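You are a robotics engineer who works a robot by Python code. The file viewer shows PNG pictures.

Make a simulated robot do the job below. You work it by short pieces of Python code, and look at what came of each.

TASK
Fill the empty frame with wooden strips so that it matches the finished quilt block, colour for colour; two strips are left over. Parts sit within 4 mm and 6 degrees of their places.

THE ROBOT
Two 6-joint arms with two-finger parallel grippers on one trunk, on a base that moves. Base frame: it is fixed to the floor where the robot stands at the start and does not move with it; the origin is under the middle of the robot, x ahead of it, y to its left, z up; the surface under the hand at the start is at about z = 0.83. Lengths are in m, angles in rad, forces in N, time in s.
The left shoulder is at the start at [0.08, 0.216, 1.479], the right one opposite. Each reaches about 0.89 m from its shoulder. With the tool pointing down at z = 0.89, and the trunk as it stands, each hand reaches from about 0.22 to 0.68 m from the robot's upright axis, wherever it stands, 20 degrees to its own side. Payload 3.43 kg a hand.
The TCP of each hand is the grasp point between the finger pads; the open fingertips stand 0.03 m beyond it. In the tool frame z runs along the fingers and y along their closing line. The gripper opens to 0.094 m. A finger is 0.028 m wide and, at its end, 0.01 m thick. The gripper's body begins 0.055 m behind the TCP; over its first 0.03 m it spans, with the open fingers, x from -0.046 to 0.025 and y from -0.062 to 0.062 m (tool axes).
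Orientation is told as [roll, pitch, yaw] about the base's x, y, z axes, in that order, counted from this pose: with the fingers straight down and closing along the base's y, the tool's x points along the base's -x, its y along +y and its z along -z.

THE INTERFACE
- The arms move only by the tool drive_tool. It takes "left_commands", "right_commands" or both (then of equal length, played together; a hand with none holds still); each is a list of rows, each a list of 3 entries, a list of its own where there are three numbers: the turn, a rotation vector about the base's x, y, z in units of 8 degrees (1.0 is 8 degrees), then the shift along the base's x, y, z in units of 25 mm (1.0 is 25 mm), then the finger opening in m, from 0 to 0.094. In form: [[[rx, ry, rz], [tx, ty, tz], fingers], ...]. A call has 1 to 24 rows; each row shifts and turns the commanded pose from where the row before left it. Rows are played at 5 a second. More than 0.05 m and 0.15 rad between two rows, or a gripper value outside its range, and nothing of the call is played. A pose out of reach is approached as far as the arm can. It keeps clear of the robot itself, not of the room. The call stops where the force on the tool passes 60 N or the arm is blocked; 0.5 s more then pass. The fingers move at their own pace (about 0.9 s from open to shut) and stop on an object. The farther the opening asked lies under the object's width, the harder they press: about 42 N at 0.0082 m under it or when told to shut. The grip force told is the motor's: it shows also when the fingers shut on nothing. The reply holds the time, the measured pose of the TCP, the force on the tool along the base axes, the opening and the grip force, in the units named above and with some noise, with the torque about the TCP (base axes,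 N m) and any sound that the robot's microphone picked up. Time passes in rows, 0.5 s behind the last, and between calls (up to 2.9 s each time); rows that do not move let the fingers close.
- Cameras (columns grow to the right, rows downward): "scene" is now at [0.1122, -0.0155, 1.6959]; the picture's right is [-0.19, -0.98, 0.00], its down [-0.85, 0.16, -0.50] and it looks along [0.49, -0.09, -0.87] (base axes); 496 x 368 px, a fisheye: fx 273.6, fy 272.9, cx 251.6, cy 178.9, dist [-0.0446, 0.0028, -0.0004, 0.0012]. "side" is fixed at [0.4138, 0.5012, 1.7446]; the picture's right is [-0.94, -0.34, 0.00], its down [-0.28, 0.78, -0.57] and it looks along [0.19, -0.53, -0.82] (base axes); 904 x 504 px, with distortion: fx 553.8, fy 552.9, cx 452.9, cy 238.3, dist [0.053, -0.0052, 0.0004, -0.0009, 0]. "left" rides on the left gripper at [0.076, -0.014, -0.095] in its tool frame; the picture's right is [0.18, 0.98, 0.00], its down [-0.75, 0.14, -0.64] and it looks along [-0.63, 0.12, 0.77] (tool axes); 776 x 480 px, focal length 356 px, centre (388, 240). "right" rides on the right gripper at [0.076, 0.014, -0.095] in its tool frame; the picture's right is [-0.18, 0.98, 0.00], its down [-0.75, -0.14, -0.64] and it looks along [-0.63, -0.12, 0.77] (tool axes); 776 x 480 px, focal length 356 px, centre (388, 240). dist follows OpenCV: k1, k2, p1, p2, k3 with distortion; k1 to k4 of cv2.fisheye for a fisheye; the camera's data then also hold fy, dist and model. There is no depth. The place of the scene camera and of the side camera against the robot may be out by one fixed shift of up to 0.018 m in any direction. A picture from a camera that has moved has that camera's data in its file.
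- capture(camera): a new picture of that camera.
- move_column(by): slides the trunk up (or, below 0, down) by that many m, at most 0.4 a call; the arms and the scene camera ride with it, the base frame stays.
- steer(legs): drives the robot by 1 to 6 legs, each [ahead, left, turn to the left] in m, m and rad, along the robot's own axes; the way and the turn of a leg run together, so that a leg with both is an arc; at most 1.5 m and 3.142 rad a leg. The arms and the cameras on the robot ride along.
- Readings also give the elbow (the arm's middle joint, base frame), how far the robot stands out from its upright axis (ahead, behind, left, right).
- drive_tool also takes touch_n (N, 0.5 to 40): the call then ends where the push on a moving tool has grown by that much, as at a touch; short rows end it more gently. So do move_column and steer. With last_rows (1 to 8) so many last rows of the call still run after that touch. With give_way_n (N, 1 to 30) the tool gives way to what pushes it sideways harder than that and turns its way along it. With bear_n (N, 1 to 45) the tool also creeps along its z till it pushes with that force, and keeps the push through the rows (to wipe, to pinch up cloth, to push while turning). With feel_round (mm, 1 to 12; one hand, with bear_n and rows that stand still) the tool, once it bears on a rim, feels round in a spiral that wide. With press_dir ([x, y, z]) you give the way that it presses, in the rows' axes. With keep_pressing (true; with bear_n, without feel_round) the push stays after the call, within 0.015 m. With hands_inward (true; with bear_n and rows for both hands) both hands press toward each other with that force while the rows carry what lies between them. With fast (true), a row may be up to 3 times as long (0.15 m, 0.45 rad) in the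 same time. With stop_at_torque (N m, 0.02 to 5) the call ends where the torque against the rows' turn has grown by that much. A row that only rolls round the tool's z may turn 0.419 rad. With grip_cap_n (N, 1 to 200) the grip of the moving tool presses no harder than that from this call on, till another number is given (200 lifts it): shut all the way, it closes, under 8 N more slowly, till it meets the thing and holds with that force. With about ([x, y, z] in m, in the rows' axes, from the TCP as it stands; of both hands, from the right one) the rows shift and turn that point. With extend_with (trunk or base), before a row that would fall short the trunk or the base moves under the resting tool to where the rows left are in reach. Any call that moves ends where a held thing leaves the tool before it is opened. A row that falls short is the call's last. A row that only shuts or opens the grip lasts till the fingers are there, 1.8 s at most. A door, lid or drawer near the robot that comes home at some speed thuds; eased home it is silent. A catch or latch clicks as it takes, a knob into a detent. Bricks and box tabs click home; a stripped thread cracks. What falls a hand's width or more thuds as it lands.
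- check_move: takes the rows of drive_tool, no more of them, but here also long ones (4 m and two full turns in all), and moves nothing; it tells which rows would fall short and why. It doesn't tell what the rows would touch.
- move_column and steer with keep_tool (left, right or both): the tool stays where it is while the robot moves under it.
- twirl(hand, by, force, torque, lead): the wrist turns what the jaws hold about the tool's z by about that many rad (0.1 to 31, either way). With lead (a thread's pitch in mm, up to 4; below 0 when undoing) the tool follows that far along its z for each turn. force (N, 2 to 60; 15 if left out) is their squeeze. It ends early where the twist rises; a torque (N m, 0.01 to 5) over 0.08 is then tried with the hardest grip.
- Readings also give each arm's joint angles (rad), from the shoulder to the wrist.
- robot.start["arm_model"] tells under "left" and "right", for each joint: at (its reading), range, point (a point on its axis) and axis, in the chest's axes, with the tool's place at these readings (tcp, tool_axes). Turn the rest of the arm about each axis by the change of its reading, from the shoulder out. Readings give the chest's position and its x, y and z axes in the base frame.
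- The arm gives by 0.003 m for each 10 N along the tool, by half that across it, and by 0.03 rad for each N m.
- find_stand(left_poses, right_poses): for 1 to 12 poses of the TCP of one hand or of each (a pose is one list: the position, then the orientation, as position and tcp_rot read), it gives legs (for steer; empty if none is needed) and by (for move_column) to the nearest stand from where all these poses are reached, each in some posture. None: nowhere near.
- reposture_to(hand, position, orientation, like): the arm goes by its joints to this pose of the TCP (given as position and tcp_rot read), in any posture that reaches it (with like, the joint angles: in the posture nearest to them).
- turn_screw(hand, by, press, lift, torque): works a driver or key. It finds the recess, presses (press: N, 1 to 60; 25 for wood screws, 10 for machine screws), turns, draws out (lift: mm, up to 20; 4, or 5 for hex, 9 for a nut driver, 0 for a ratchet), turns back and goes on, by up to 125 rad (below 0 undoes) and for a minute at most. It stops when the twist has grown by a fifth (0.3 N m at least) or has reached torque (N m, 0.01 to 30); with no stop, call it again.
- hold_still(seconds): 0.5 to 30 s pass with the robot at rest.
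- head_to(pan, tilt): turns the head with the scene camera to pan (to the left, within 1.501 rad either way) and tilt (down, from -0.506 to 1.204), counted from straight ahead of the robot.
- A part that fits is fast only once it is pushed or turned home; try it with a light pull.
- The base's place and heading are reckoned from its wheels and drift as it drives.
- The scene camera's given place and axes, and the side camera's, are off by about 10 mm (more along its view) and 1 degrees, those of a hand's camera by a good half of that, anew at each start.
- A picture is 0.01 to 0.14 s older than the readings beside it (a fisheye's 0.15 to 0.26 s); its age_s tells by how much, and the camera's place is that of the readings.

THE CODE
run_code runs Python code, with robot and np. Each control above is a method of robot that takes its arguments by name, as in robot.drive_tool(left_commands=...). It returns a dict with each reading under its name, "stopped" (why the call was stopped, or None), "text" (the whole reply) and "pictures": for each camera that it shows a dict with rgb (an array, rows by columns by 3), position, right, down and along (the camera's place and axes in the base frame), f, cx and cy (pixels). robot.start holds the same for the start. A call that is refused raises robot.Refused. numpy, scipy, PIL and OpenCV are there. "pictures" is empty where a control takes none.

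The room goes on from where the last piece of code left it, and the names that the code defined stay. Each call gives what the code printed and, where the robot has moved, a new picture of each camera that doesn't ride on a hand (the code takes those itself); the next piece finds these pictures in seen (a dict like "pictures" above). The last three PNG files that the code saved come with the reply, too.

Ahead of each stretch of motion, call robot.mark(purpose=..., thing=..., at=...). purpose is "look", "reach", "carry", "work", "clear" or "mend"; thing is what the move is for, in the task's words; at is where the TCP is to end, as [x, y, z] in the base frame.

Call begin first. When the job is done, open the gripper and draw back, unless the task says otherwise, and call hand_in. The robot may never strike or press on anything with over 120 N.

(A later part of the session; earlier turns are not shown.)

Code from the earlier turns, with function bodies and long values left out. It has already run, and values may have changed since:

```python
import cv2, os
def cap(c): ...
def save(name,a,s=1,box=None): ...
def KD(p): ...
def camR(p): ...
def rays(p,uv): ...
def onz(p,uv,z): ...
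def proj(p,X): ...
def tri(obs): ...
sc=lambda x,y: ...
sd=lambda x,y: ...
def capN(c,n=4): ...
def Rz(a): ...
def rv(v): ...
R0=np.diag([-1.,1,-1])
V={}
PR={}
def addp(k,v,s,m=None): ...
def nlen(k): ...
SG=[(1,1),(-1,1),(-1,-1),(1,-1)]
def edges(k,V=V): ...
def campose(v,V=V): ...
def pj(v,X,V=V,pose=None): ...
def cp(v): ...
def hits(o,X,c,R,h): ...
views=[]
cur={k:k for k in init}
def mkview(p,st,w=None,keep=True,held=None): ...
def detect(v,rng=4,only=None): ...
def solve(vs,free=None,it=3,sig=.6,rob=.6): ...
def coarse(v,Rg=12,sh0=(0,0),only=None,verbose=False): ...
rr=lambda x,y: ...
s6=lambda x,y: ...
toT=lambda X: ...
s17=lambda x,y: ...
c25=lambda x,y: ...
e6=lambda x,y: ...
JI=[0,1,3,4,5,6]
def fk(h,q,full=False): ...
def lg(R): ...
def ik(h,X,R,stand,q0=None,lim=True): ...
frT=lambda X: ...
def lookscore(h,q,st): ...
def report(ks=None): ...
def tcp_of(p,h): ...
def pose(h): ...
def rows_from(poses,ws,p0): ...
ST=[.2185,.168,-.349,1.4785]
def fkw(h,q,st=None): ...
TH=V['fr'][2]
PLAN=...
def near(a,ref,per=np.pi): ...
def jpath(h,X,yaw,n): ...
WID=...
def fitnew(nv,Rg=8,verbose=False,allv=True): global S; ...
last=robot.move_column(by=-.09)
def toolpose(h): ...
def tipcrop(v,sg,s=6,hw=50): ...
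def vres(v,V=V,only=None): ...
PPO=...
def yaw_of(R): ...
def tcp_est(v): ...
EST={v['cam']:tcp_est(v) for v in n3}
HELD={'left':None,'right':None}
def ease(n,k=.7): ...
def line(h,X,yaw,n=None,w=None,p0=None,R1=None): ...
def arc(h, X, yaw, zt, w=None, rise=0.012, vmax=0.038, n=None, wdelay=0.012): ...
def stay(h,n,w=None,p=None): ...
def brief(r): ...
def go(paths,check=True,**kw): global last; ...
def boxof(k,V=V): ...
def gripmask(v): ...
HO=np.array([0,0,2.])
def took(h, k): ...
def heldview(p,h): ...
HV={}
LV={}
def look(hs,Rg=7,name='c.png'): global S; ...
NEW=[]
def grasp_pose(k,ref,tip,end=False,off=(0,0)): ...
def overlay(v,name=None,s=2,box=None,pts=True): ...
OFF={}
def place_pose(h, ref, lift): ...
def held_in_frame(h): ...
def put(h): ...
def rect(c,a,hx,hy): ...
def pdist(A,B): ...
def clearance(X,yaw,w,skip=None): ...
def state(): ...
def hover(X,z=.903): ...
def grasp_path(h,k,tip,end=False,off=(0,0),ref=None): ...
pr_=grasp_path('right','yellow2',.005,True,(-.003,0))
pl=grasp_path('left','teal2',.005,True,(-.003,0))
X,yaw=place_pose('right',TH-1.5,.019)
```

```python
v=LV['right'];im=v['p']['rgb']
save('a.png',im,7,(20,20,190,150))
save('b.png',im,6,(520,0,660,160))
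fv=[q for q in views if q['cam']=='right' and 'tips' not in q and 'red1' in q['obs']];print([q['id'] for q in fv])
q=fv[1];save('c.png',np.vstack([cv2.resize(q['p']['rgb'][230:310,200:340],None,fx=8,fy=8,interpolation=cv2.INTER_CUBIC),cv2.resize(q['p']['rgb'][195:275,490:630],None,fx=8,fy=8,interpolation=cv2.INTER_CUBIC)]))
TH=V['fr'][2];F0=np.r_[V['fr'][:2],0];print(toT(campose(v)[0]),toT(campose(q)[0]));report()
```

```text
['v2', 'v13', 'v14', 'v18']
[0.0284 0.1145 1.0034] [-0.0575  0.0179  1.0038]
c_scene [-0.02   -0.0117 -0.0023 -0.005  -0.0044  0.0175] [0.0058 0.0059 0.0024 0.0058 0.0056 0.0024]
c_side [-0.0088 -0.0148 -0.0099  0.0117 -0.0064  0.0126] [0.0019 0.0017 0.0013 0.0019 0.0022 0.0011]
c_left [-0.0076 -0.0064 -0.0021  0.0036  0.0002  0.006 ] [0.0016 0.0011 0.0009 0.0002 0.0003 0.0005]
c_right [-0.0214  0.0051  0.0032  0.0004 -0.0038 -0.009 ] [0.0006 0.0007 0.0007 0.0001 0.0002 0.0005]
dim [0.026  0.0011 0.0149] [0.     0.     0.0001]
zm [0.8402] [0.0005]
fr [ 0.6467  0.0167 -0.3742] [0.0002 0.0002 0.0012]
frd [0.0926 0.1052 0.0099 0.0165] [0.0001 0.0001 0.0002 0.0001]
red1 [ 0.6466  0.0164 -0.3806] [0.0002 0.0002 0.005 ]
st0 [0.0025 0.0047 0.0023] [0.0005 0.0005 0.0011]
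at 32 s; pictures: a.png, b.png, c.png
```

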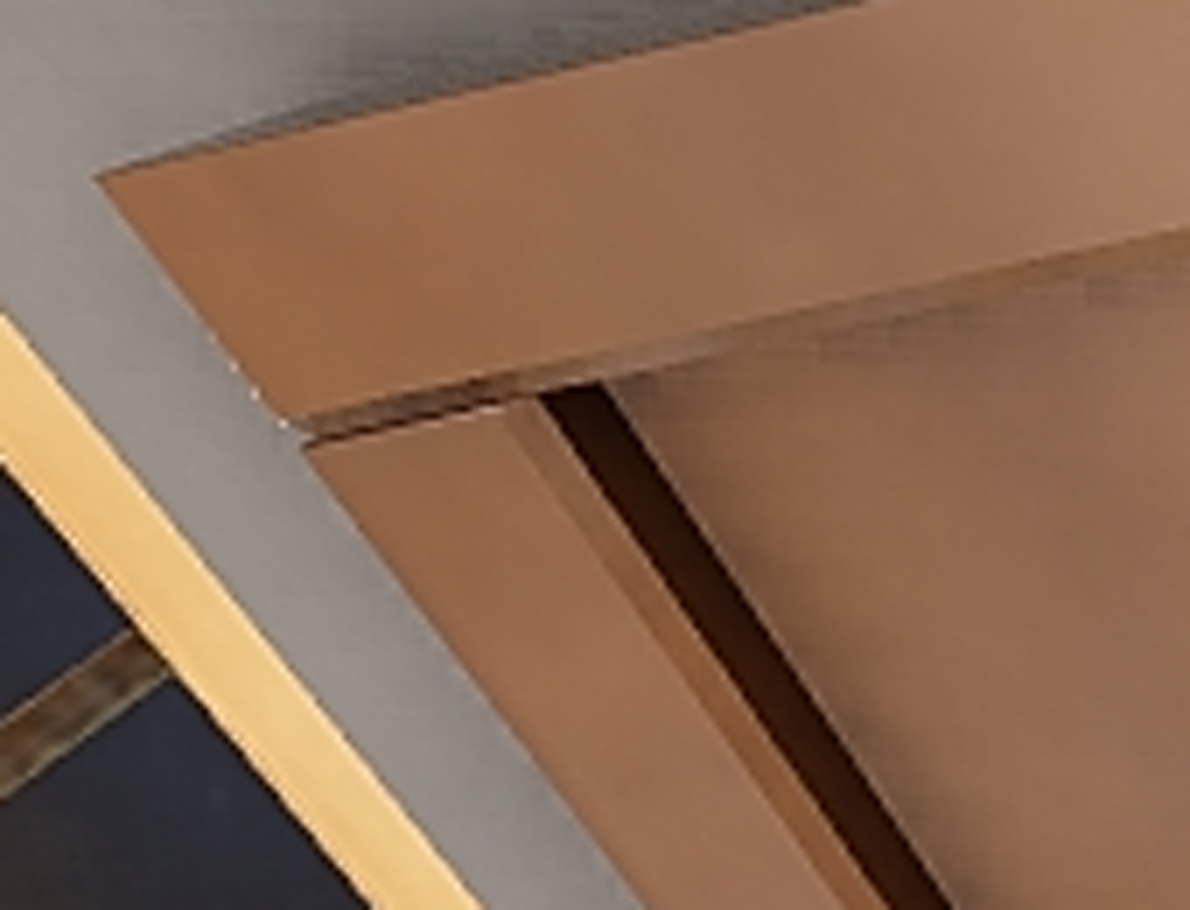

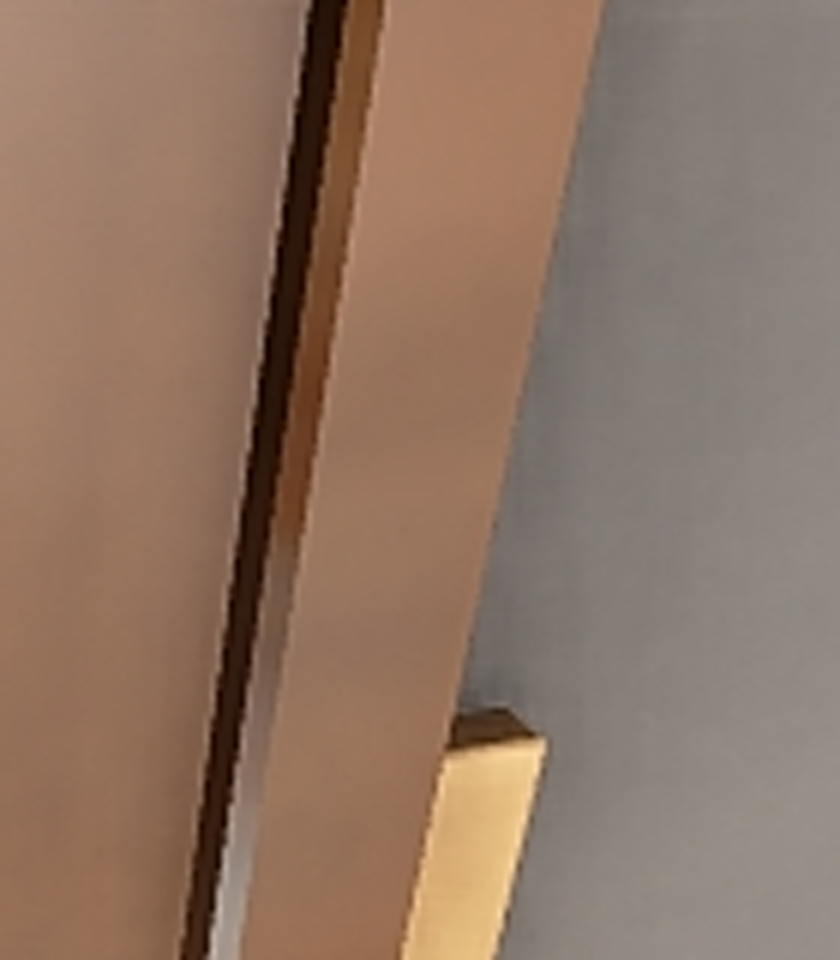

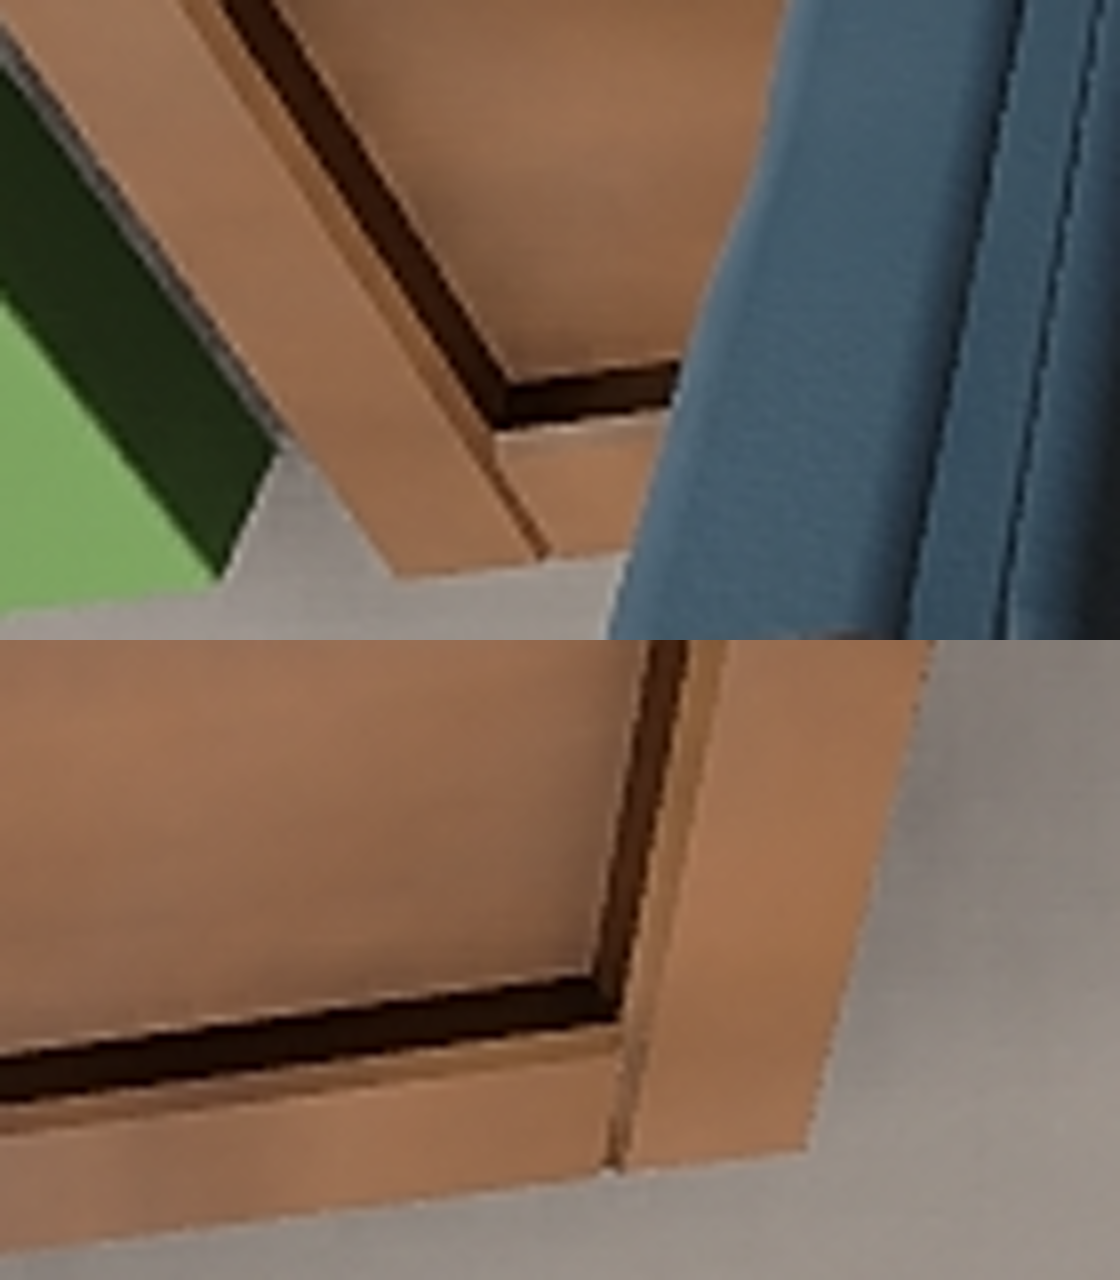

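```python
def cp(v):
    o,R=campose(v);p=dict(v['p']);p.update(position=o,right=R[:,0],down=R[:,1],along=R[:,2],cx=p['cx']+PPO,cy=p['cy']+PPO);return p
zf=V['zm'][0]+V['frd'][2];zr=V['zm'][0]+V['frd'][3]
a7=lambda x,y:((x+.5)/7-.5+20,(y+.5)/7-.5+20);b6=lambda x,y:((x+.5)/6-.5+520,(y+.5)/6-.5)
print('floor',toT(onz(cp(v),[a7(603,380),a7(951,908),b6(309,0),b6(180,958)],zf)))
for dz in (.004,.005): print('walltop',toT(onz(cp(v),[a7(540,396),a7(890,908),b6(349,0),b6(208,958)],zf+dz)))
print('chamfer top',toT(onz(cp(v),[a7(502,408),a7(845,908),b6(386,0),b6(240,958),a7(300,420),a7(1188,226)],zr)))
print('outer',toT(onz(cp(v),[a7(93,178),a7(645,908),b6(604,0),b6(403,958)],zr)))
print('floor corners',toT(onz(cp(q),[(200+508.5/8-.5,230+382.5/8-.5),(490+592.5/8-.5,195+334.5/8-.5)],zf)))
```

```text
floor [[-0.0909  0.0902  0.8502]
 [-0.0911  0.0564  0.8502]
 [ 0.0911  0.0829  0.8502]
 [ 0.0911  0.0177  0.8502]]
walltop [[-0.0919  0.0907  0.8542]
 [-0.0919  0.0587  0.8542]
 [ 0.0917  0.0833  0.8542]
 [ 0.0916  0.0199  0.8542]]
walltop [[-0.091   0.0909  0.8552]
 [-0.0911  0.059   0.8552]
 [ 0.0913  0.0835  0.8552]
 [ 0.0912  0.0205  0.8552]]
chamfer top [[-0.0923  0.091   0.8567]
 [-0.0926  0.0601  0.8567]
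 [ 0.0928  0.0835  0.8567]
 [ 0.093   0.021   0.8567]
 [-0.1038  0.0924  0.8567]
 [-0.0499  0.0926  0.8567]]
outer [[-0.1051  0.105   0.8567]
 [-0.1051  0.0624  0.8567]
 [ 0.1052  0.0812  0.8567]
 [ 0.1053  0.0188  0.8567]]
floor corners [[ 0.0911 -0.0911  0.8502]
 [ 0.0912  0.0912  0.8502]]
at 32 s; pictures: none, as the robot has not moved
```

```python
edges0=edges
def edges(k,V=V):
    A,B=edges0(k,V)
    if k=='fr': A[:4,2]-=.0015;B[:4,2]-=.0015
    return A,B
detect0=detect
def detect(v,rng=4,only=None):
    detect0(v,rng,only)
    if 'fr' in v['obs'] and (not only or 'fr' in only):
        ob=v['obs']['fr'];A,B=edges('fr');o=campose(v)[0];keep=[]
        for r in ob:
            e=int(r[0]);X=A[e]+r[1]*(B[e]-A[e]);n=(A[e]+B[e])/2-np.r_[V['fr'][:2],X[2]];n/=np.linalg.norm(n)
            u=pj(v,[X,X+[0,0,.005]]);wp=abs((u[1]-u[0])@r[4:6]);f=n@(o-X)
            if 4<=e<8: keep.append(f<0 or wp>1.5)
            else: keep.append(f<0 and wp>3);r[6]=.5
        if any(keep): v['obs']['fr']=ob[np.array(keep)]
        else: del v['obs']['fr']
V['frd'][0]=.091
for v in views:
    if v['cam'] in ('scene','side'): v['wt']=.15
for r_ in (2.5,2,1.5):
    for v in views:
        if 'tips' not in v: detect(v,r_)
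    S=solve(views,rob=.4)
report();state()
for v in views:
    if v['id'] in V: print(v['id'],v['cam'],V[v['id']]*1000,np.median(abs(vres(v))))
overlay(LV['right'],'c.png',1.6,(0,0,776,350))
```

```text
c_scene [-0.0145 -0.0102 -0.0022 -0.0064  0.0008  0.016 ] [0.0077 0.0075 0.0038 0.0073 0.0074 0.0036]
c_side [-0.0068 -0.0133 -0.0096  0.0102 -0.0037  0.012 ] [0.0044 0.0037 0.0022 0.004  0.0049 0.0021]
c_left [-0.0054 -0.0059 -0.0027  0.0035  0.0005  0.0061] [0.0015 0.0011 0.0009 0.0002 0.0003 0.0005]
c_right [-0.0211  0.0048  0.0033  0.0005 -0.0038 -0.0091] [0.0006 0.0007 0.0007 0.0002 0.0002 0.0005]
dim [0.026  0.0011 0.0149] [0.     0.     0.0001]
zm [0.8402] [0.0005]
fr [ 0.647   0.0167 -0.3741] [0.0003 0.0002 0.0012]
frd [0.0912 0.1052 0.0098 0.0164] [0.0001 0.0001 0.0002 0.0002]
red1 [ 0.6467  0.0164 -0.3787] [0.0002 0.0002 0.0049]
st0 [0.0029 0.0045 0.0023] [0.0005 0.0005 0.0011]
   red1 [-0.08 -0.4 ] -0.27
   yellow1 [ 0.27 -1.08] 0.08
v2 right [-0.1018  0.0812 -1.0319  0.2511  0.0023  0.3213] 0.09635231332625147
v3 left [ 0.1053  0.2584  0.1451 -0.0967 -0.0117 -0.0752] 0.08863465186397536
v5 left [-0.1408  0.0688  0.1404 -0.0791  0.131   0.1633] 0.10871946989655612
v6 right [ 0.6457 -0.6738 -0.313   0.0805 -0.0132  0.1417] 0.17896107291736124
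v7 left [-0.3026  0.6679  0.2392 -0.1895 -0.1847  0.1142] 0.10251181453152686
v8 left [-0.338   0.2582 -0.1252 -0.3982 -0.5728  0.1097] 0.12760610899622968
v9 right [-0.4069 -0.0125 -0.3095 -0.0501  0.0827 -0.493 ] 0.07241822808350354
v10 left [ 0.6218 -0.3261 -0.3572  0.5466  0.9009 -0.3865] 0.16602696857630636
v11 right [-0.4099  0.3936 -0.7491  0.1335 -0.4962 -1.0786] 0.10455120982571595
v12 right [ 0.1835 -0.9737  0.6518  0.0699  0.1922 -1.0318] 0.10598589528185492
v13 right [-0.0846  0.5737 -0.1238  0.4964  0.1432 -0.2252] 0.10686401723067498
v14 right [-0.4491  0.4437  0.1909 -0.656  -1.0173  0.8148] 0.08021812473900686
v15 right [-0.5591  0.6229  0.5562 -0.2363  0.0676  0.3498] 0.2064447295680029
v16 left [ 0.1998 -0.1119 -0.0291  0.0286  0.4521 -0.4897] 0.0940989017866157
v17 right [ 0.4473 -1.1431  0.8129 -0.2674  1.0419  0.9692] 0.28631694598238006
v18 right [ 0.1051  0.0878  0.2824  0.4392 -0.5209  0.8161] 0.07310353809975755
at 32 s; pictures: c.png
```

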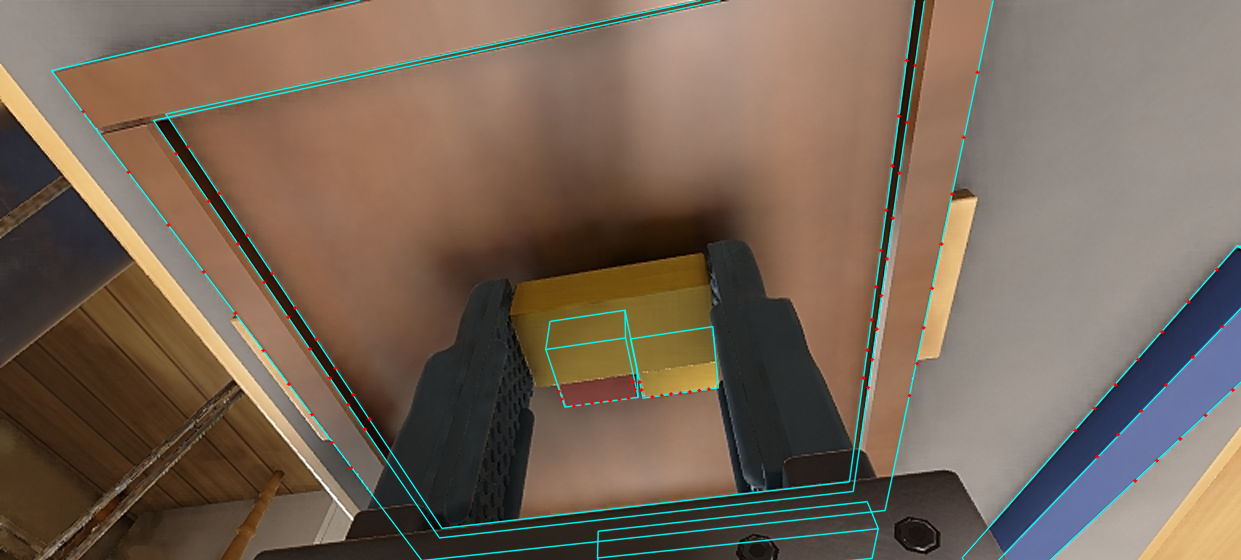

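```python
def detect(v,rng=4,only=None):
    detect0(v,rng,only)
    if 'fr' in v['obs'] and (not only or 'fr' in only):
        ob=v['obs']['fr'];A,B=edges('fr');o=campose(v)[0];keep=[]
        for r in ob:
            e=int(r[0]);X=A[e]+r[1]*(B[e]-A[e]);n=(A[e]+B[e])/2-np.r_[V['fr'][:2],X[2]];n/=np.linalg.norm(n)
            u=pj(v,[X,X+[0,0,.005]]);wp=abs((u[1]-u[0])@r[4:6]);f=n@(o-X)
            if 4<=e<8: keep.append(True)
            else: keep.append(f<0 and wp>3);r[6]=.5
        if any(keep): v['obs']['fr']=ob[np.array(keep)]
        else: del v['obs']['fr']
def took(h,k):
    c,R,hh=boxof(cur[k]);x,Rt=EST[h];Q=Rt@R0.T;l=Q.T@(c-x);a=near(0,V[cur[k]][2]-yaw_of(Rt),np.pi/2)
    addp(k+'@h',[l[0],0,a,2+l[2],0,0],[.001,.0003,.004,.0007,.003,.003]);HELD[h]=k;cur.pop(k)
for k in ('yellow2@h','teal2@h'): PR[k][1][:]=[.001,.0003,.004,.0007,.003,.003]
for v in views:
    if 'tips' not in v: detect(v,2)
S=solve(views,rob=.4)
HV['right']=heldview(LV['right']['p'],'right');EST['right']=tcp_est(LV['right']);held_in_frame('right');state()
X,yaw=place_pose('right',TH-1.5,.0003)
go({'right':line('right',X,yaw,n=4)});look(['right']);held_in_frame('right');state()
save('a.png',LV['right']['p']['rgb'],5,(270,130,500,320))
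```

```text
held yellow2@h xyz mm [  3.8992  -0.0001 -27.359 ] yaw,roll,pitch deg [89.9264  0.1094 -0.0171] res 0.34
  yellow2 off its cell mm [-0.3161 -0.105  18.9583] deg 0.3 tilt 0.07
   red1 [-0.08 -0.37] -0.29
   yellow1 [ 0.26 -1.  ] 0.07
t 33.1 stopped None chest [0.219, 0.1685, 1.3882]
  left [0.6628, 0.3311, 0.875] [0.002, 0.0, -0.692] F [-0.8, 1.4, -0.9] w 0.0505 g 21.8 [0.305, -0.154, 0.0, 2.016, -0.002, -1.861, -0.651]
  right [0.6705, 0.0421, 0.8858] [-0.002, -0.003, -1.946] F [0.2, 0.0, 1.3] w 0.0506 g 21.0 [-0.574, 0.304, 0.0, 1.496, -0.003, -1.803, 2.171]
 held yellow2@h xyz mm [  3.7274  -0.0002 -27.073 ] yaw,roll,pitch deg [89.8836  0.0676 -0.0406] res 0.24
  right seen-expected mm [ 0.1387  0.8637 -0.6476] deg [-0.1445  0.1062 -0.1712] vs reading [ 0.1151  1.0199  0.6013 -0.2464 -0.4784 -0.4533] res 0.11 116
  yellow2 off its cell mm [-0.3958  0.9241  0.0145] deg -0.2 tilt 0.11
   red1 [-0.26 -0.36] -0.27
   yellow1 [ 0.26 -1.04] -0.09
at 33 s; pictures: scene, side, c.png, a.png
```

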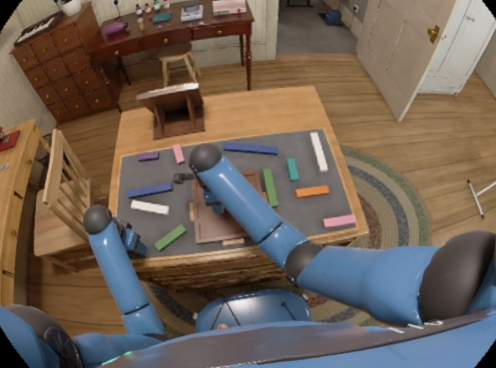

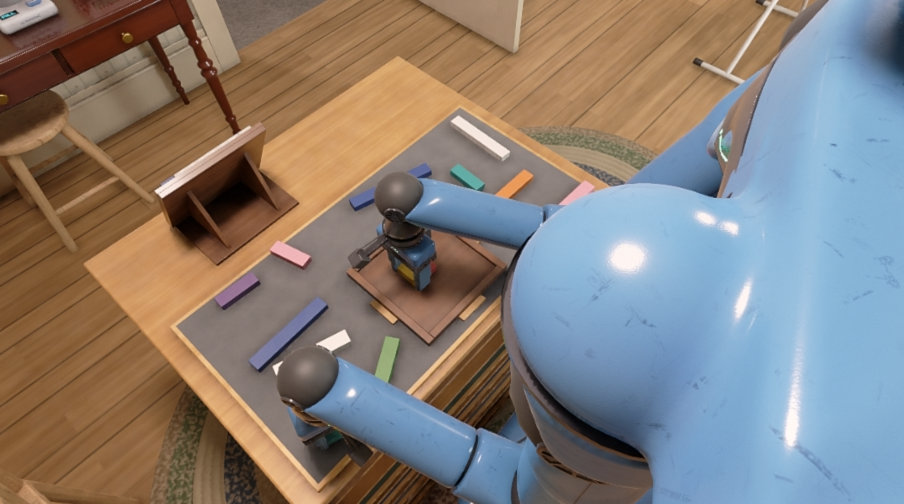

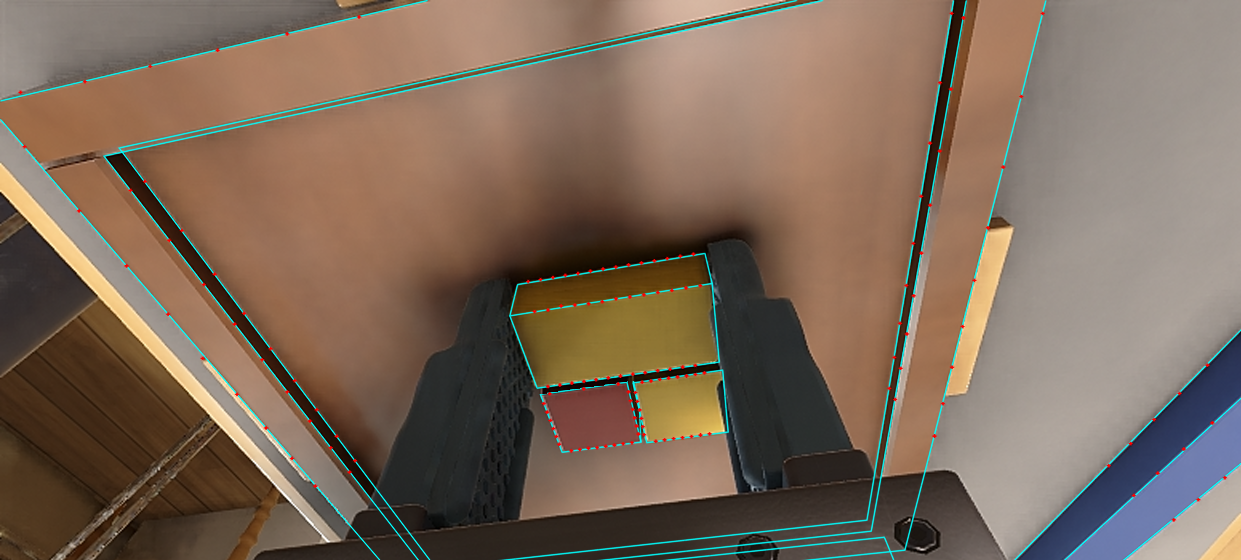

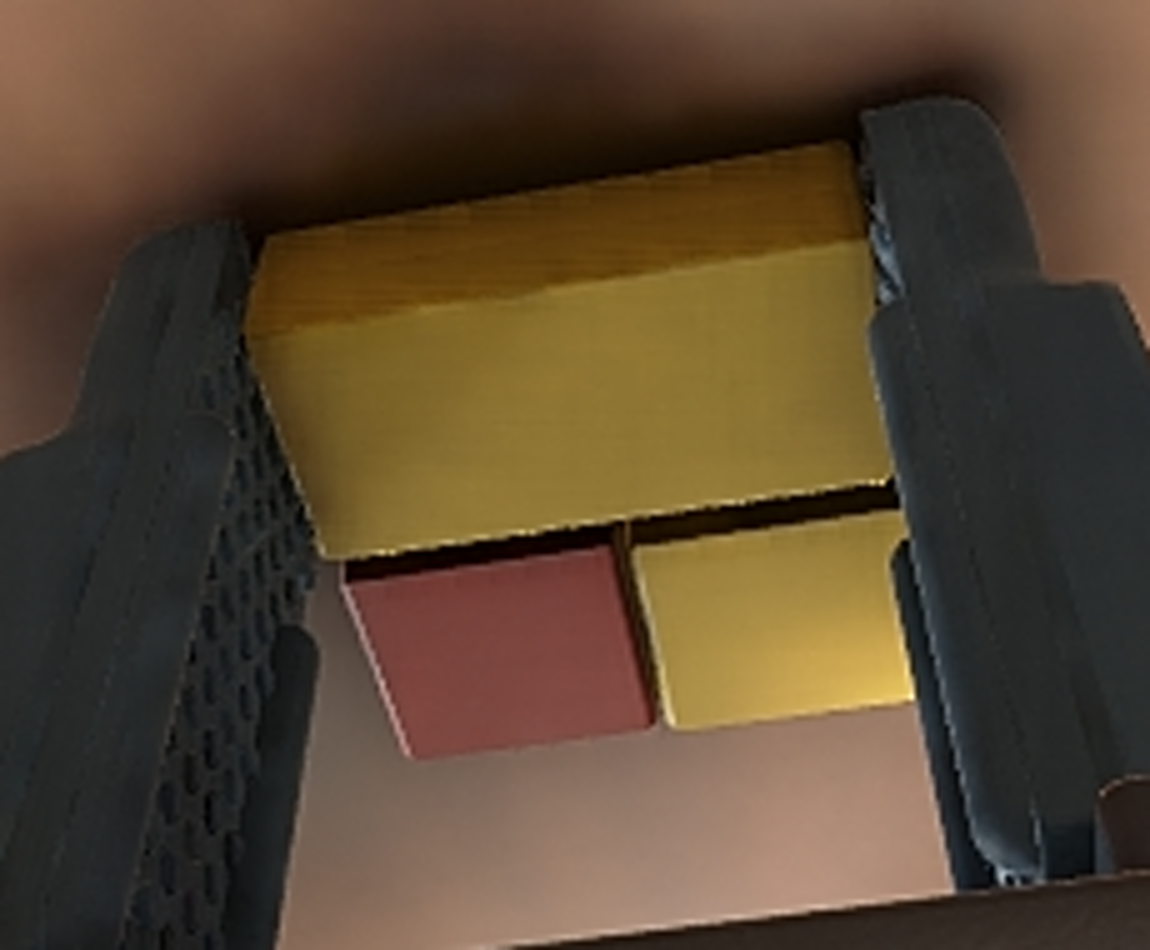

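```python
LOG=[];go0=go
def go(paths,**kw):
    e0={h:EST[h] for h in paths};j0={h:last[h+'_joint angles'] for h in paths};go0(paths,**kw)
    for h in paths:
        qa=ik(h,*e0[h],ST,j0[h])[0];qb=ik(h,*paths[h][-1][:2],ST,last[h+'_joint angles'])[0];LOG.append((h,qb-qa,np.array(last[h+'_joint angles'])-j0[h]))
        print('   ',h,'dq asked',np.round((qb-qa)[JI]*1000,1),'miss',np.round((LOG[-1][2]-LOG[-1][1])[JI]*1000,1))
ST=[.219,.1685,-.3483,1.3882]
OFF['yellow2']=(0,-.0004)
X,yaw=place_pose('right',TH-1.5,.0003)
go({'right':line('right',X,yaw,n=1)},check=False);look(['right']);held_in_frame('right');state()
```

```text
t 33.6 stopped None chest [0.219, 0.1685, 1.3882]
  left [0.6628, 0.3311, 0.875] [0.002, 0.0, -0.692] F [0.8, -0.1, -0.2] w 0.0505 g 20.5 [0.305, -0.154, 0.0, 2.016, 0.0, -1.861, -0.651]
  right [0.6694, 0.0386, 0.887] [-0.002, -0.003, -1.946] F [0.1, 1.1, 0.5] w 0.0506 g 20.5 [-0.567, 0.304, 0.0, 1.499, -0.002, -1.805, 2.166]
    right dq asked [ 3.9 -2.7  4.8  2.1  0.2 -6.9] miss [ 3.1  2.7 -1.8 -1.1 -2.2  1.9]
 held yellow2@h xyz mm [  3.8527  -0.0002 -27.3796] yaw,roll,pitch deg [89.9089  0.0965 -0.026 ] res 0.26
  right seen-expected mm [ 0.6801 -1.1343  0.4003] deg [-0.0526  0.0693 -0.2195] vs reading [ 0.0896  0.5423  0.2206 -0.3642 -0.5058  0.557 ] res 0.09 100
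  yellow2 off its cell mm [ 0.8975 -1.3948  0.6021] deg -0.19 tilt 0.03
   red1 [-0.32 -0.36] -0.23
   yellow1 [ 0.24 -1.01] -0.01
at 34 s; pictures: scene, side, c.png
```

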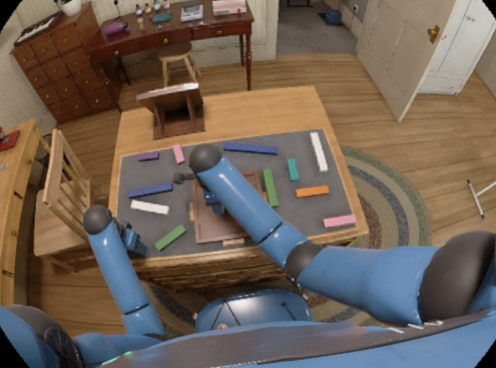

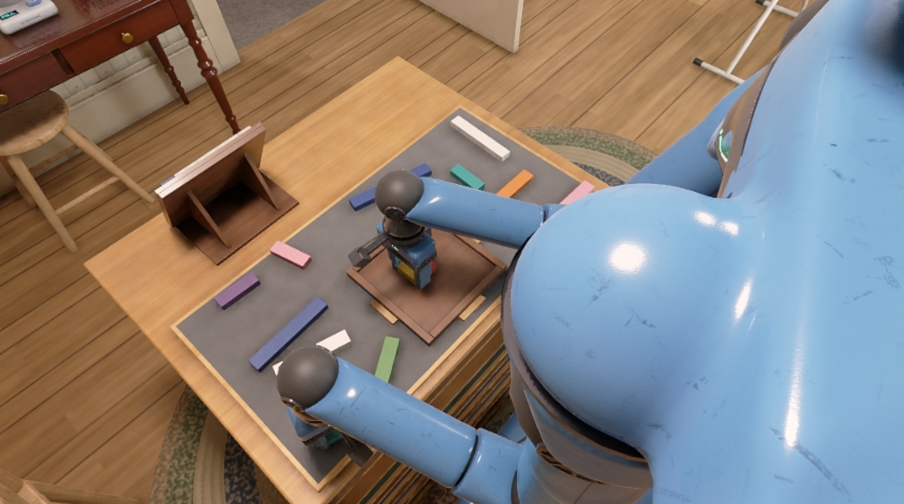

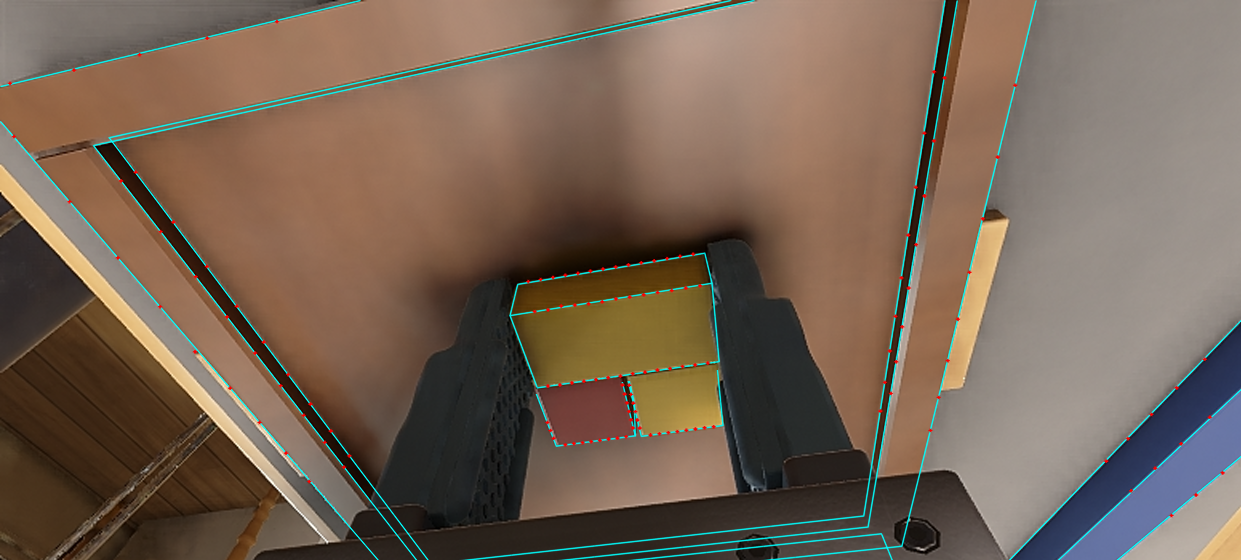

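```python
NM={'yellow2':'yellow two-unit strip','teal2':'teal two-unit strip','teal3':'teal three-unit strip','pink3':'pink three-unit strip','pink4':'pink four-unit strip','green4':'green four-unit strip','green5':'green five-unit strip','white5':'white five-unit strip','white6':'white six-unit strip','blue6':'blue six-unit strip','blue7':'blue seven-unit strip'}
def release(h,w):
    k=HELD[h];put(h);robot.mark(purpose='clear',thing=NM[k],at=EST[h][0].tolist());go0({h:stay(h,1,w)},check=False)
def stagger(pa,h,pb,dmin=.235):
    # delay hand h's path pb just enough to keep it off the other hand's path pa
    for d in range(12):
        q=stay(h,d)+pb;n=max(len(pa),len(q));A=np.array([pa[min(i,len(pa)-1)][0] for i in range(n)]);B=np.array([q[min(i,len(q)-1)][0] for i in range(n)])
        D=np.linalg.norm((A-B)[:,:2],axis=1)
        if D.min()>=min(dmin,D[-1],np.linalg.norm((EST['left'][0]-EST['right'][0])[:2]))-.004: print('  delay',d,'min distance',round(D.min(),3));return q
    raise RuntimeError('no stagger')
Xr,yr=grasp_pose('teal3',TH-1.5,.005,True,(.003,0));clearance(Xr,yr,.09,'teal3')
OFF['teal2']=(-.0005,0)
Xl,yl=place_pose('left',TH,.019);print(toT(Xr),toT(Xl),np.degrees([yr-TH,yl-TH]))
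release('right',.062)
pa=arc('right',hover(Xr),yr,.916,w=.09);pb=stagger(pa,'left',arc('left',Xl,yl,.914),.26)
robot.mark(purpose='carry',thing=NM['teal2'],at=place_pose('left',yl,0)[0].tolist())
go({'right':pa,'left':pb});look(['left','right']);held_in_frame('left');state()
```

```text
finger clearance mm {}
[ 0.092  -0.2195  0.8751] [-0.0295  0.0132  0.904 ] [-92.6199  -0.1035]
  yellow2 off its cell mm [ 0.8975 -1.3948  0.6021] deg -0.19 tilt 0.03
t 34.4 stopped None chest [0.219, 0.1685, 1.3882]
  left [0.6629, 0.3311, 0.875] [0.002, 0.0, -0.692] F [-0.5, -0.7, 0.5] w 0.0505 g 20.7 [0.305, -0.154, 0.0, 2.016, -0.002, -1.861, -0.651]
  right [0.6696, 0.0386, 0.8867] [-0.002, -0.003, -1.946] F [0.7, 0.5, 0.3] w 0.0615 g 0.0 [-0.567, 0.304, 0.0, 1.497, -0.002, -1.805, 2.166]
  delay 0 min distance 0.262
t 37.2 stopped None chest [0.2189, 0.1687, 1.3882]
  left [0.6248, 0.0395, 0.9036] [-0.001, 0.002, -0.381] F [0.1, 0.0, 0.1] w 0.0505 g 20.7 [-0.518, 0.143, 0.0, 1.775, 0.002, -1.92, 0.487]
  right [0.6513, -0.2219, 0.9036] [0.002, 0.006, -1.984] F [0.5, -0.4, 0.6] w 0.0894 g 0.0 [0.009, 0.305, 0.0, 1.55, 0.005, -1.854, 1.628]
    right dq asked [ 572.2    4.    50.1    0.5  -52.8 -528.3] miss [ 3.8 -3.   2.9  6.5  3.8 -9.7]
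    left dq asked [-826.8  296.8 -239.     1.3  -58.7 1144.3] miss [ 3.8  0.2 -2.   2.7 -0.3 -6.3]
 held teal2@h xyz mm [  4.293   -0.     -28.4642] yaw,roll,pitch deg [89.9169  0.2088 -0.0361] res 0.33
  left seen-expected mm [ 0.4018 -0.9458 -1.3103] deg [ 0.0939  0.2481 -0.2986] vs reading [-1.0792  0.4516 -0.733  -0.449  -0.0009 -0.595 ] res 0.13 250
  right seen-expected mm [-0.4994  0.0372 -0.6465] deg [ 0.3023 -0.2676  0.4047] vs reading [ 0.6794 -0.9045  0.7107  0.6053  0.2403  0.1068] res 0.16 175
  teal2 off its cell mm [ 0.8847 -0.593  16.5006] deg -0.5 tilt 0.48
   red1 [-0.31 -0.32] -0.26
   yellow1 [ 0.27 -0.83] 0.1
   yellow2 [ 0.64 -0.08] -0.15
at 37 s; pictures: scene, side, c.png
```

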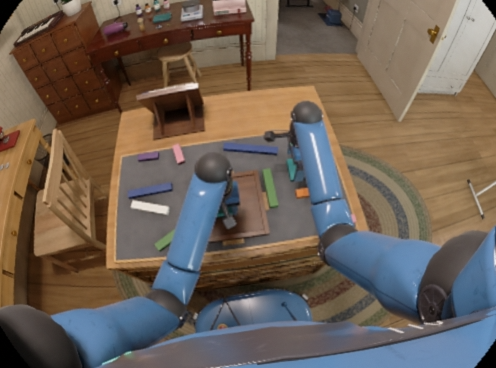

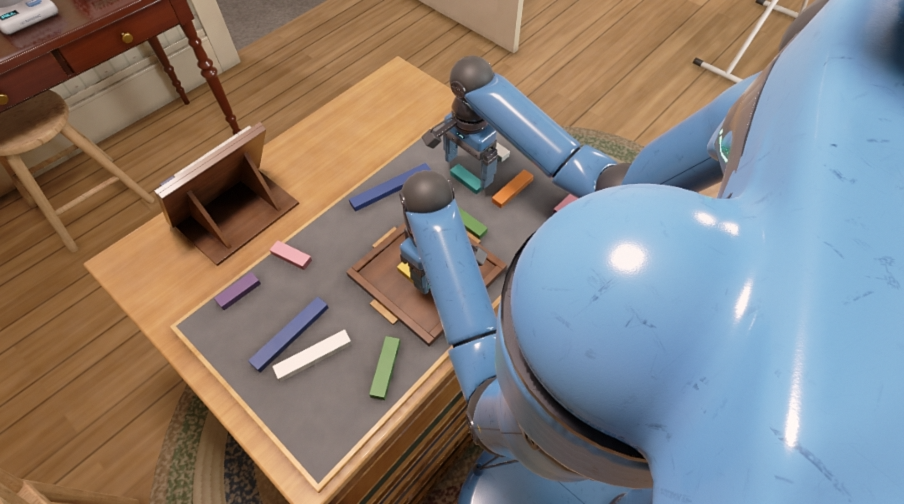

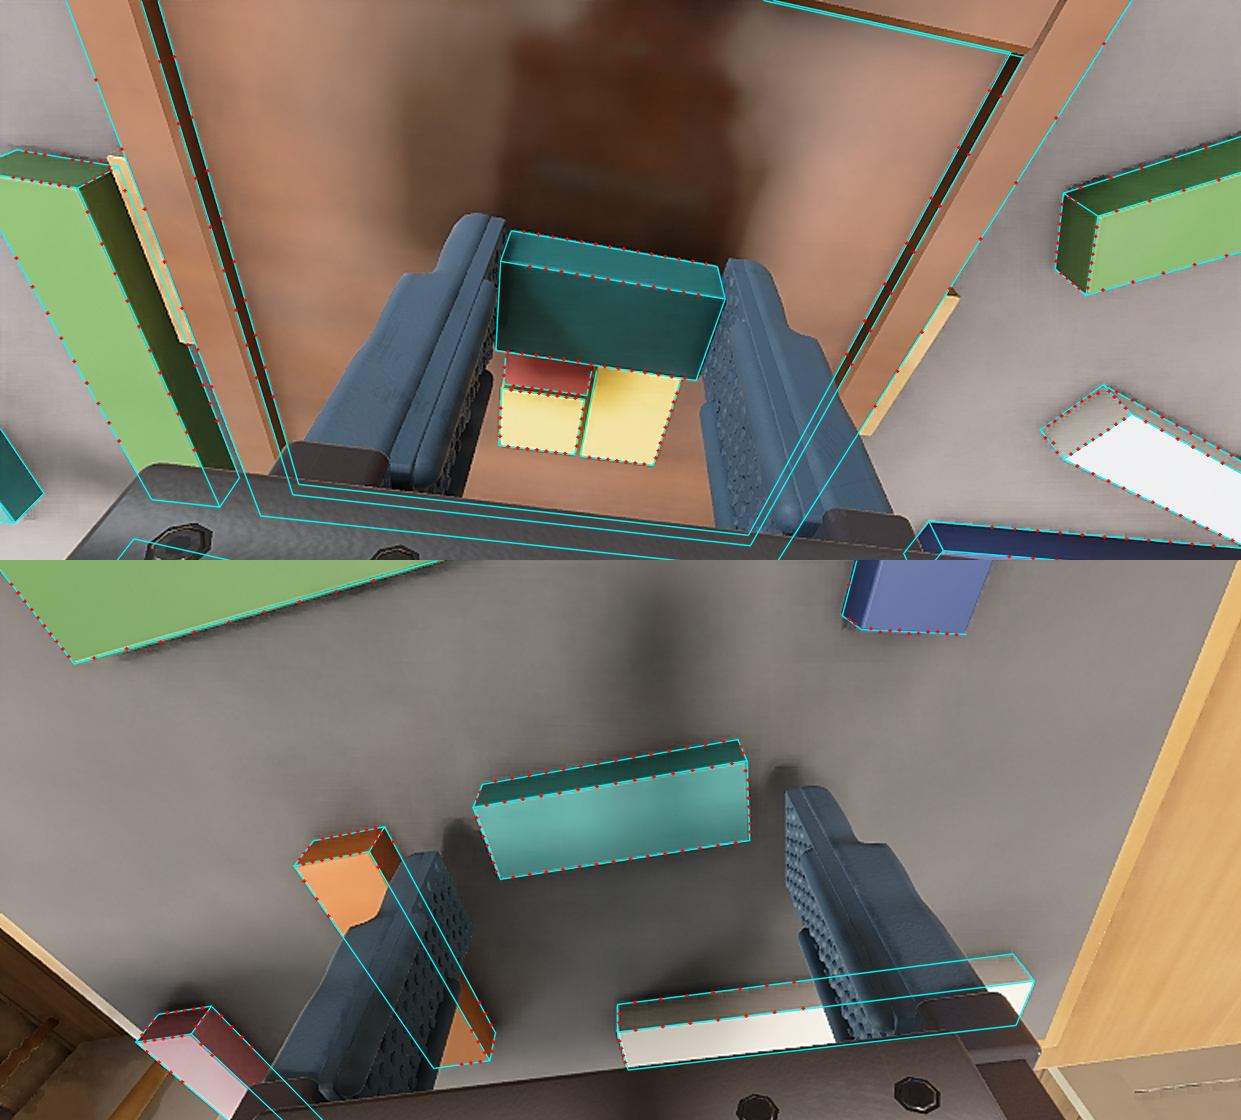

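```python
def outward(k):
    u,v_,a=PLAN[k];return Rz(V['fr'][2])@(np.array([np.sign(u),0,0]) if a==90 else np.array([0,np.sign(v_),0]))
def place_path(h,lift,out=.0012):
    k=HELD[h];X,yaw=place_pose(h,yaw_of(EST[h][1]),0);R=Rz(yaw)@R0;o=outward(k)*out;z0=EST[h][0][2]-X[2]
    zs=[max(z0-.002,min(z0,.0175)),.0135,(.0135+lift)/2,lift+.0015,lift];os_=[1,1,.9,.4,0]
    return [(X+[0,0,z]+o*s,R,WID[h]) for z,s in zip(zs,os_)]
OFF['teal2']=(0,0)
pl=place_path('left',0.,.0015);pr_=grasp_path('right','teal3',.005,True,(.003,0))
robot.mark(purpose='carry',thing=NM['teal2'],at=pl[-1][0].tolist())
go({'left':pl,'right':pr_[:-1]+[pr_[-2],pr_[-1]]});took('right','teal3')
look(['left','right']);held_in_frame('left');state()
save('a.png',LV['left']['p']['rgb'],5,(270,130,500,320))
```

```text
finger clearance mm {}
t 39.1 stopped None chest [0.2191, 0.1684, 1.3882]
  left [0.6253, 0.041, 0.8863] [-0.002, -0.005, -0.374] F [0.7, -0.6, 0.1] w 0.0505 g 20.9 [-0.52, 0.124, 0.0, 1.744, -0.002, -1.862, 0.496]
  right [0.6516, -0.2214, 0.8766] [-0.001, -0.002, -1.991] F [0.4, -0.2, 0.2] w 0.0767 g 21.2 [0.003, 0.297, 0.0, 1.48, -0.003, -1.778, 1.641]
    left dq asked [ -1.2 -14.6 -34.2  -2.4  52.8   9. ] miss [-0.8 -4.4  3.2 -1.6  5.2  0. ]
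    right dq asked [ -3.3  -7.3 -74.4  -6.9  79.2   9.2] miss [-2.7 -0.7  4.4 -1.1 -3.2  3.8]
 held teal2@h xyz mm [  4.0024  -0.0001 -27.8832] yaw,roll,pitch deg [89.9376  0.1574 -0.0228] res 0.28
 held teal3@h xyz mm [ -2.8469   0.0562 -27.7463] yaw,roll,pitch deg [89.8559  0.0585 -0.0569] res 0.13
  left seen-expected mm [-0.2129  0.3191 -0.3927] deg [-0.186  -0.2125 -0.0486] vs reading [ 0.3748  0.1378  0.5289  0.5641 -0.5833 -0.6828] res 0.1 232
  right seen-expected mm [-0.0019  0.3745  0.5142] deg [-0.0494  0.05   -0.1255] vs reading [ 0.2948 -1.2997  0.0563 -1.347   0.2991  0.957 ] res 0.25 92
  teal2 off its cell mm [-0.5595  0.2478  0.3948] deg -0.03 tilt 0.13
   red1 [-0.3  -0.34] -0.24
   yellow1 [ 0.29 -0.77] 0.04
   yellow2 [0.7  0.04] -0.31
at 39 s; pictures: scene, side, c.png, a.png
```

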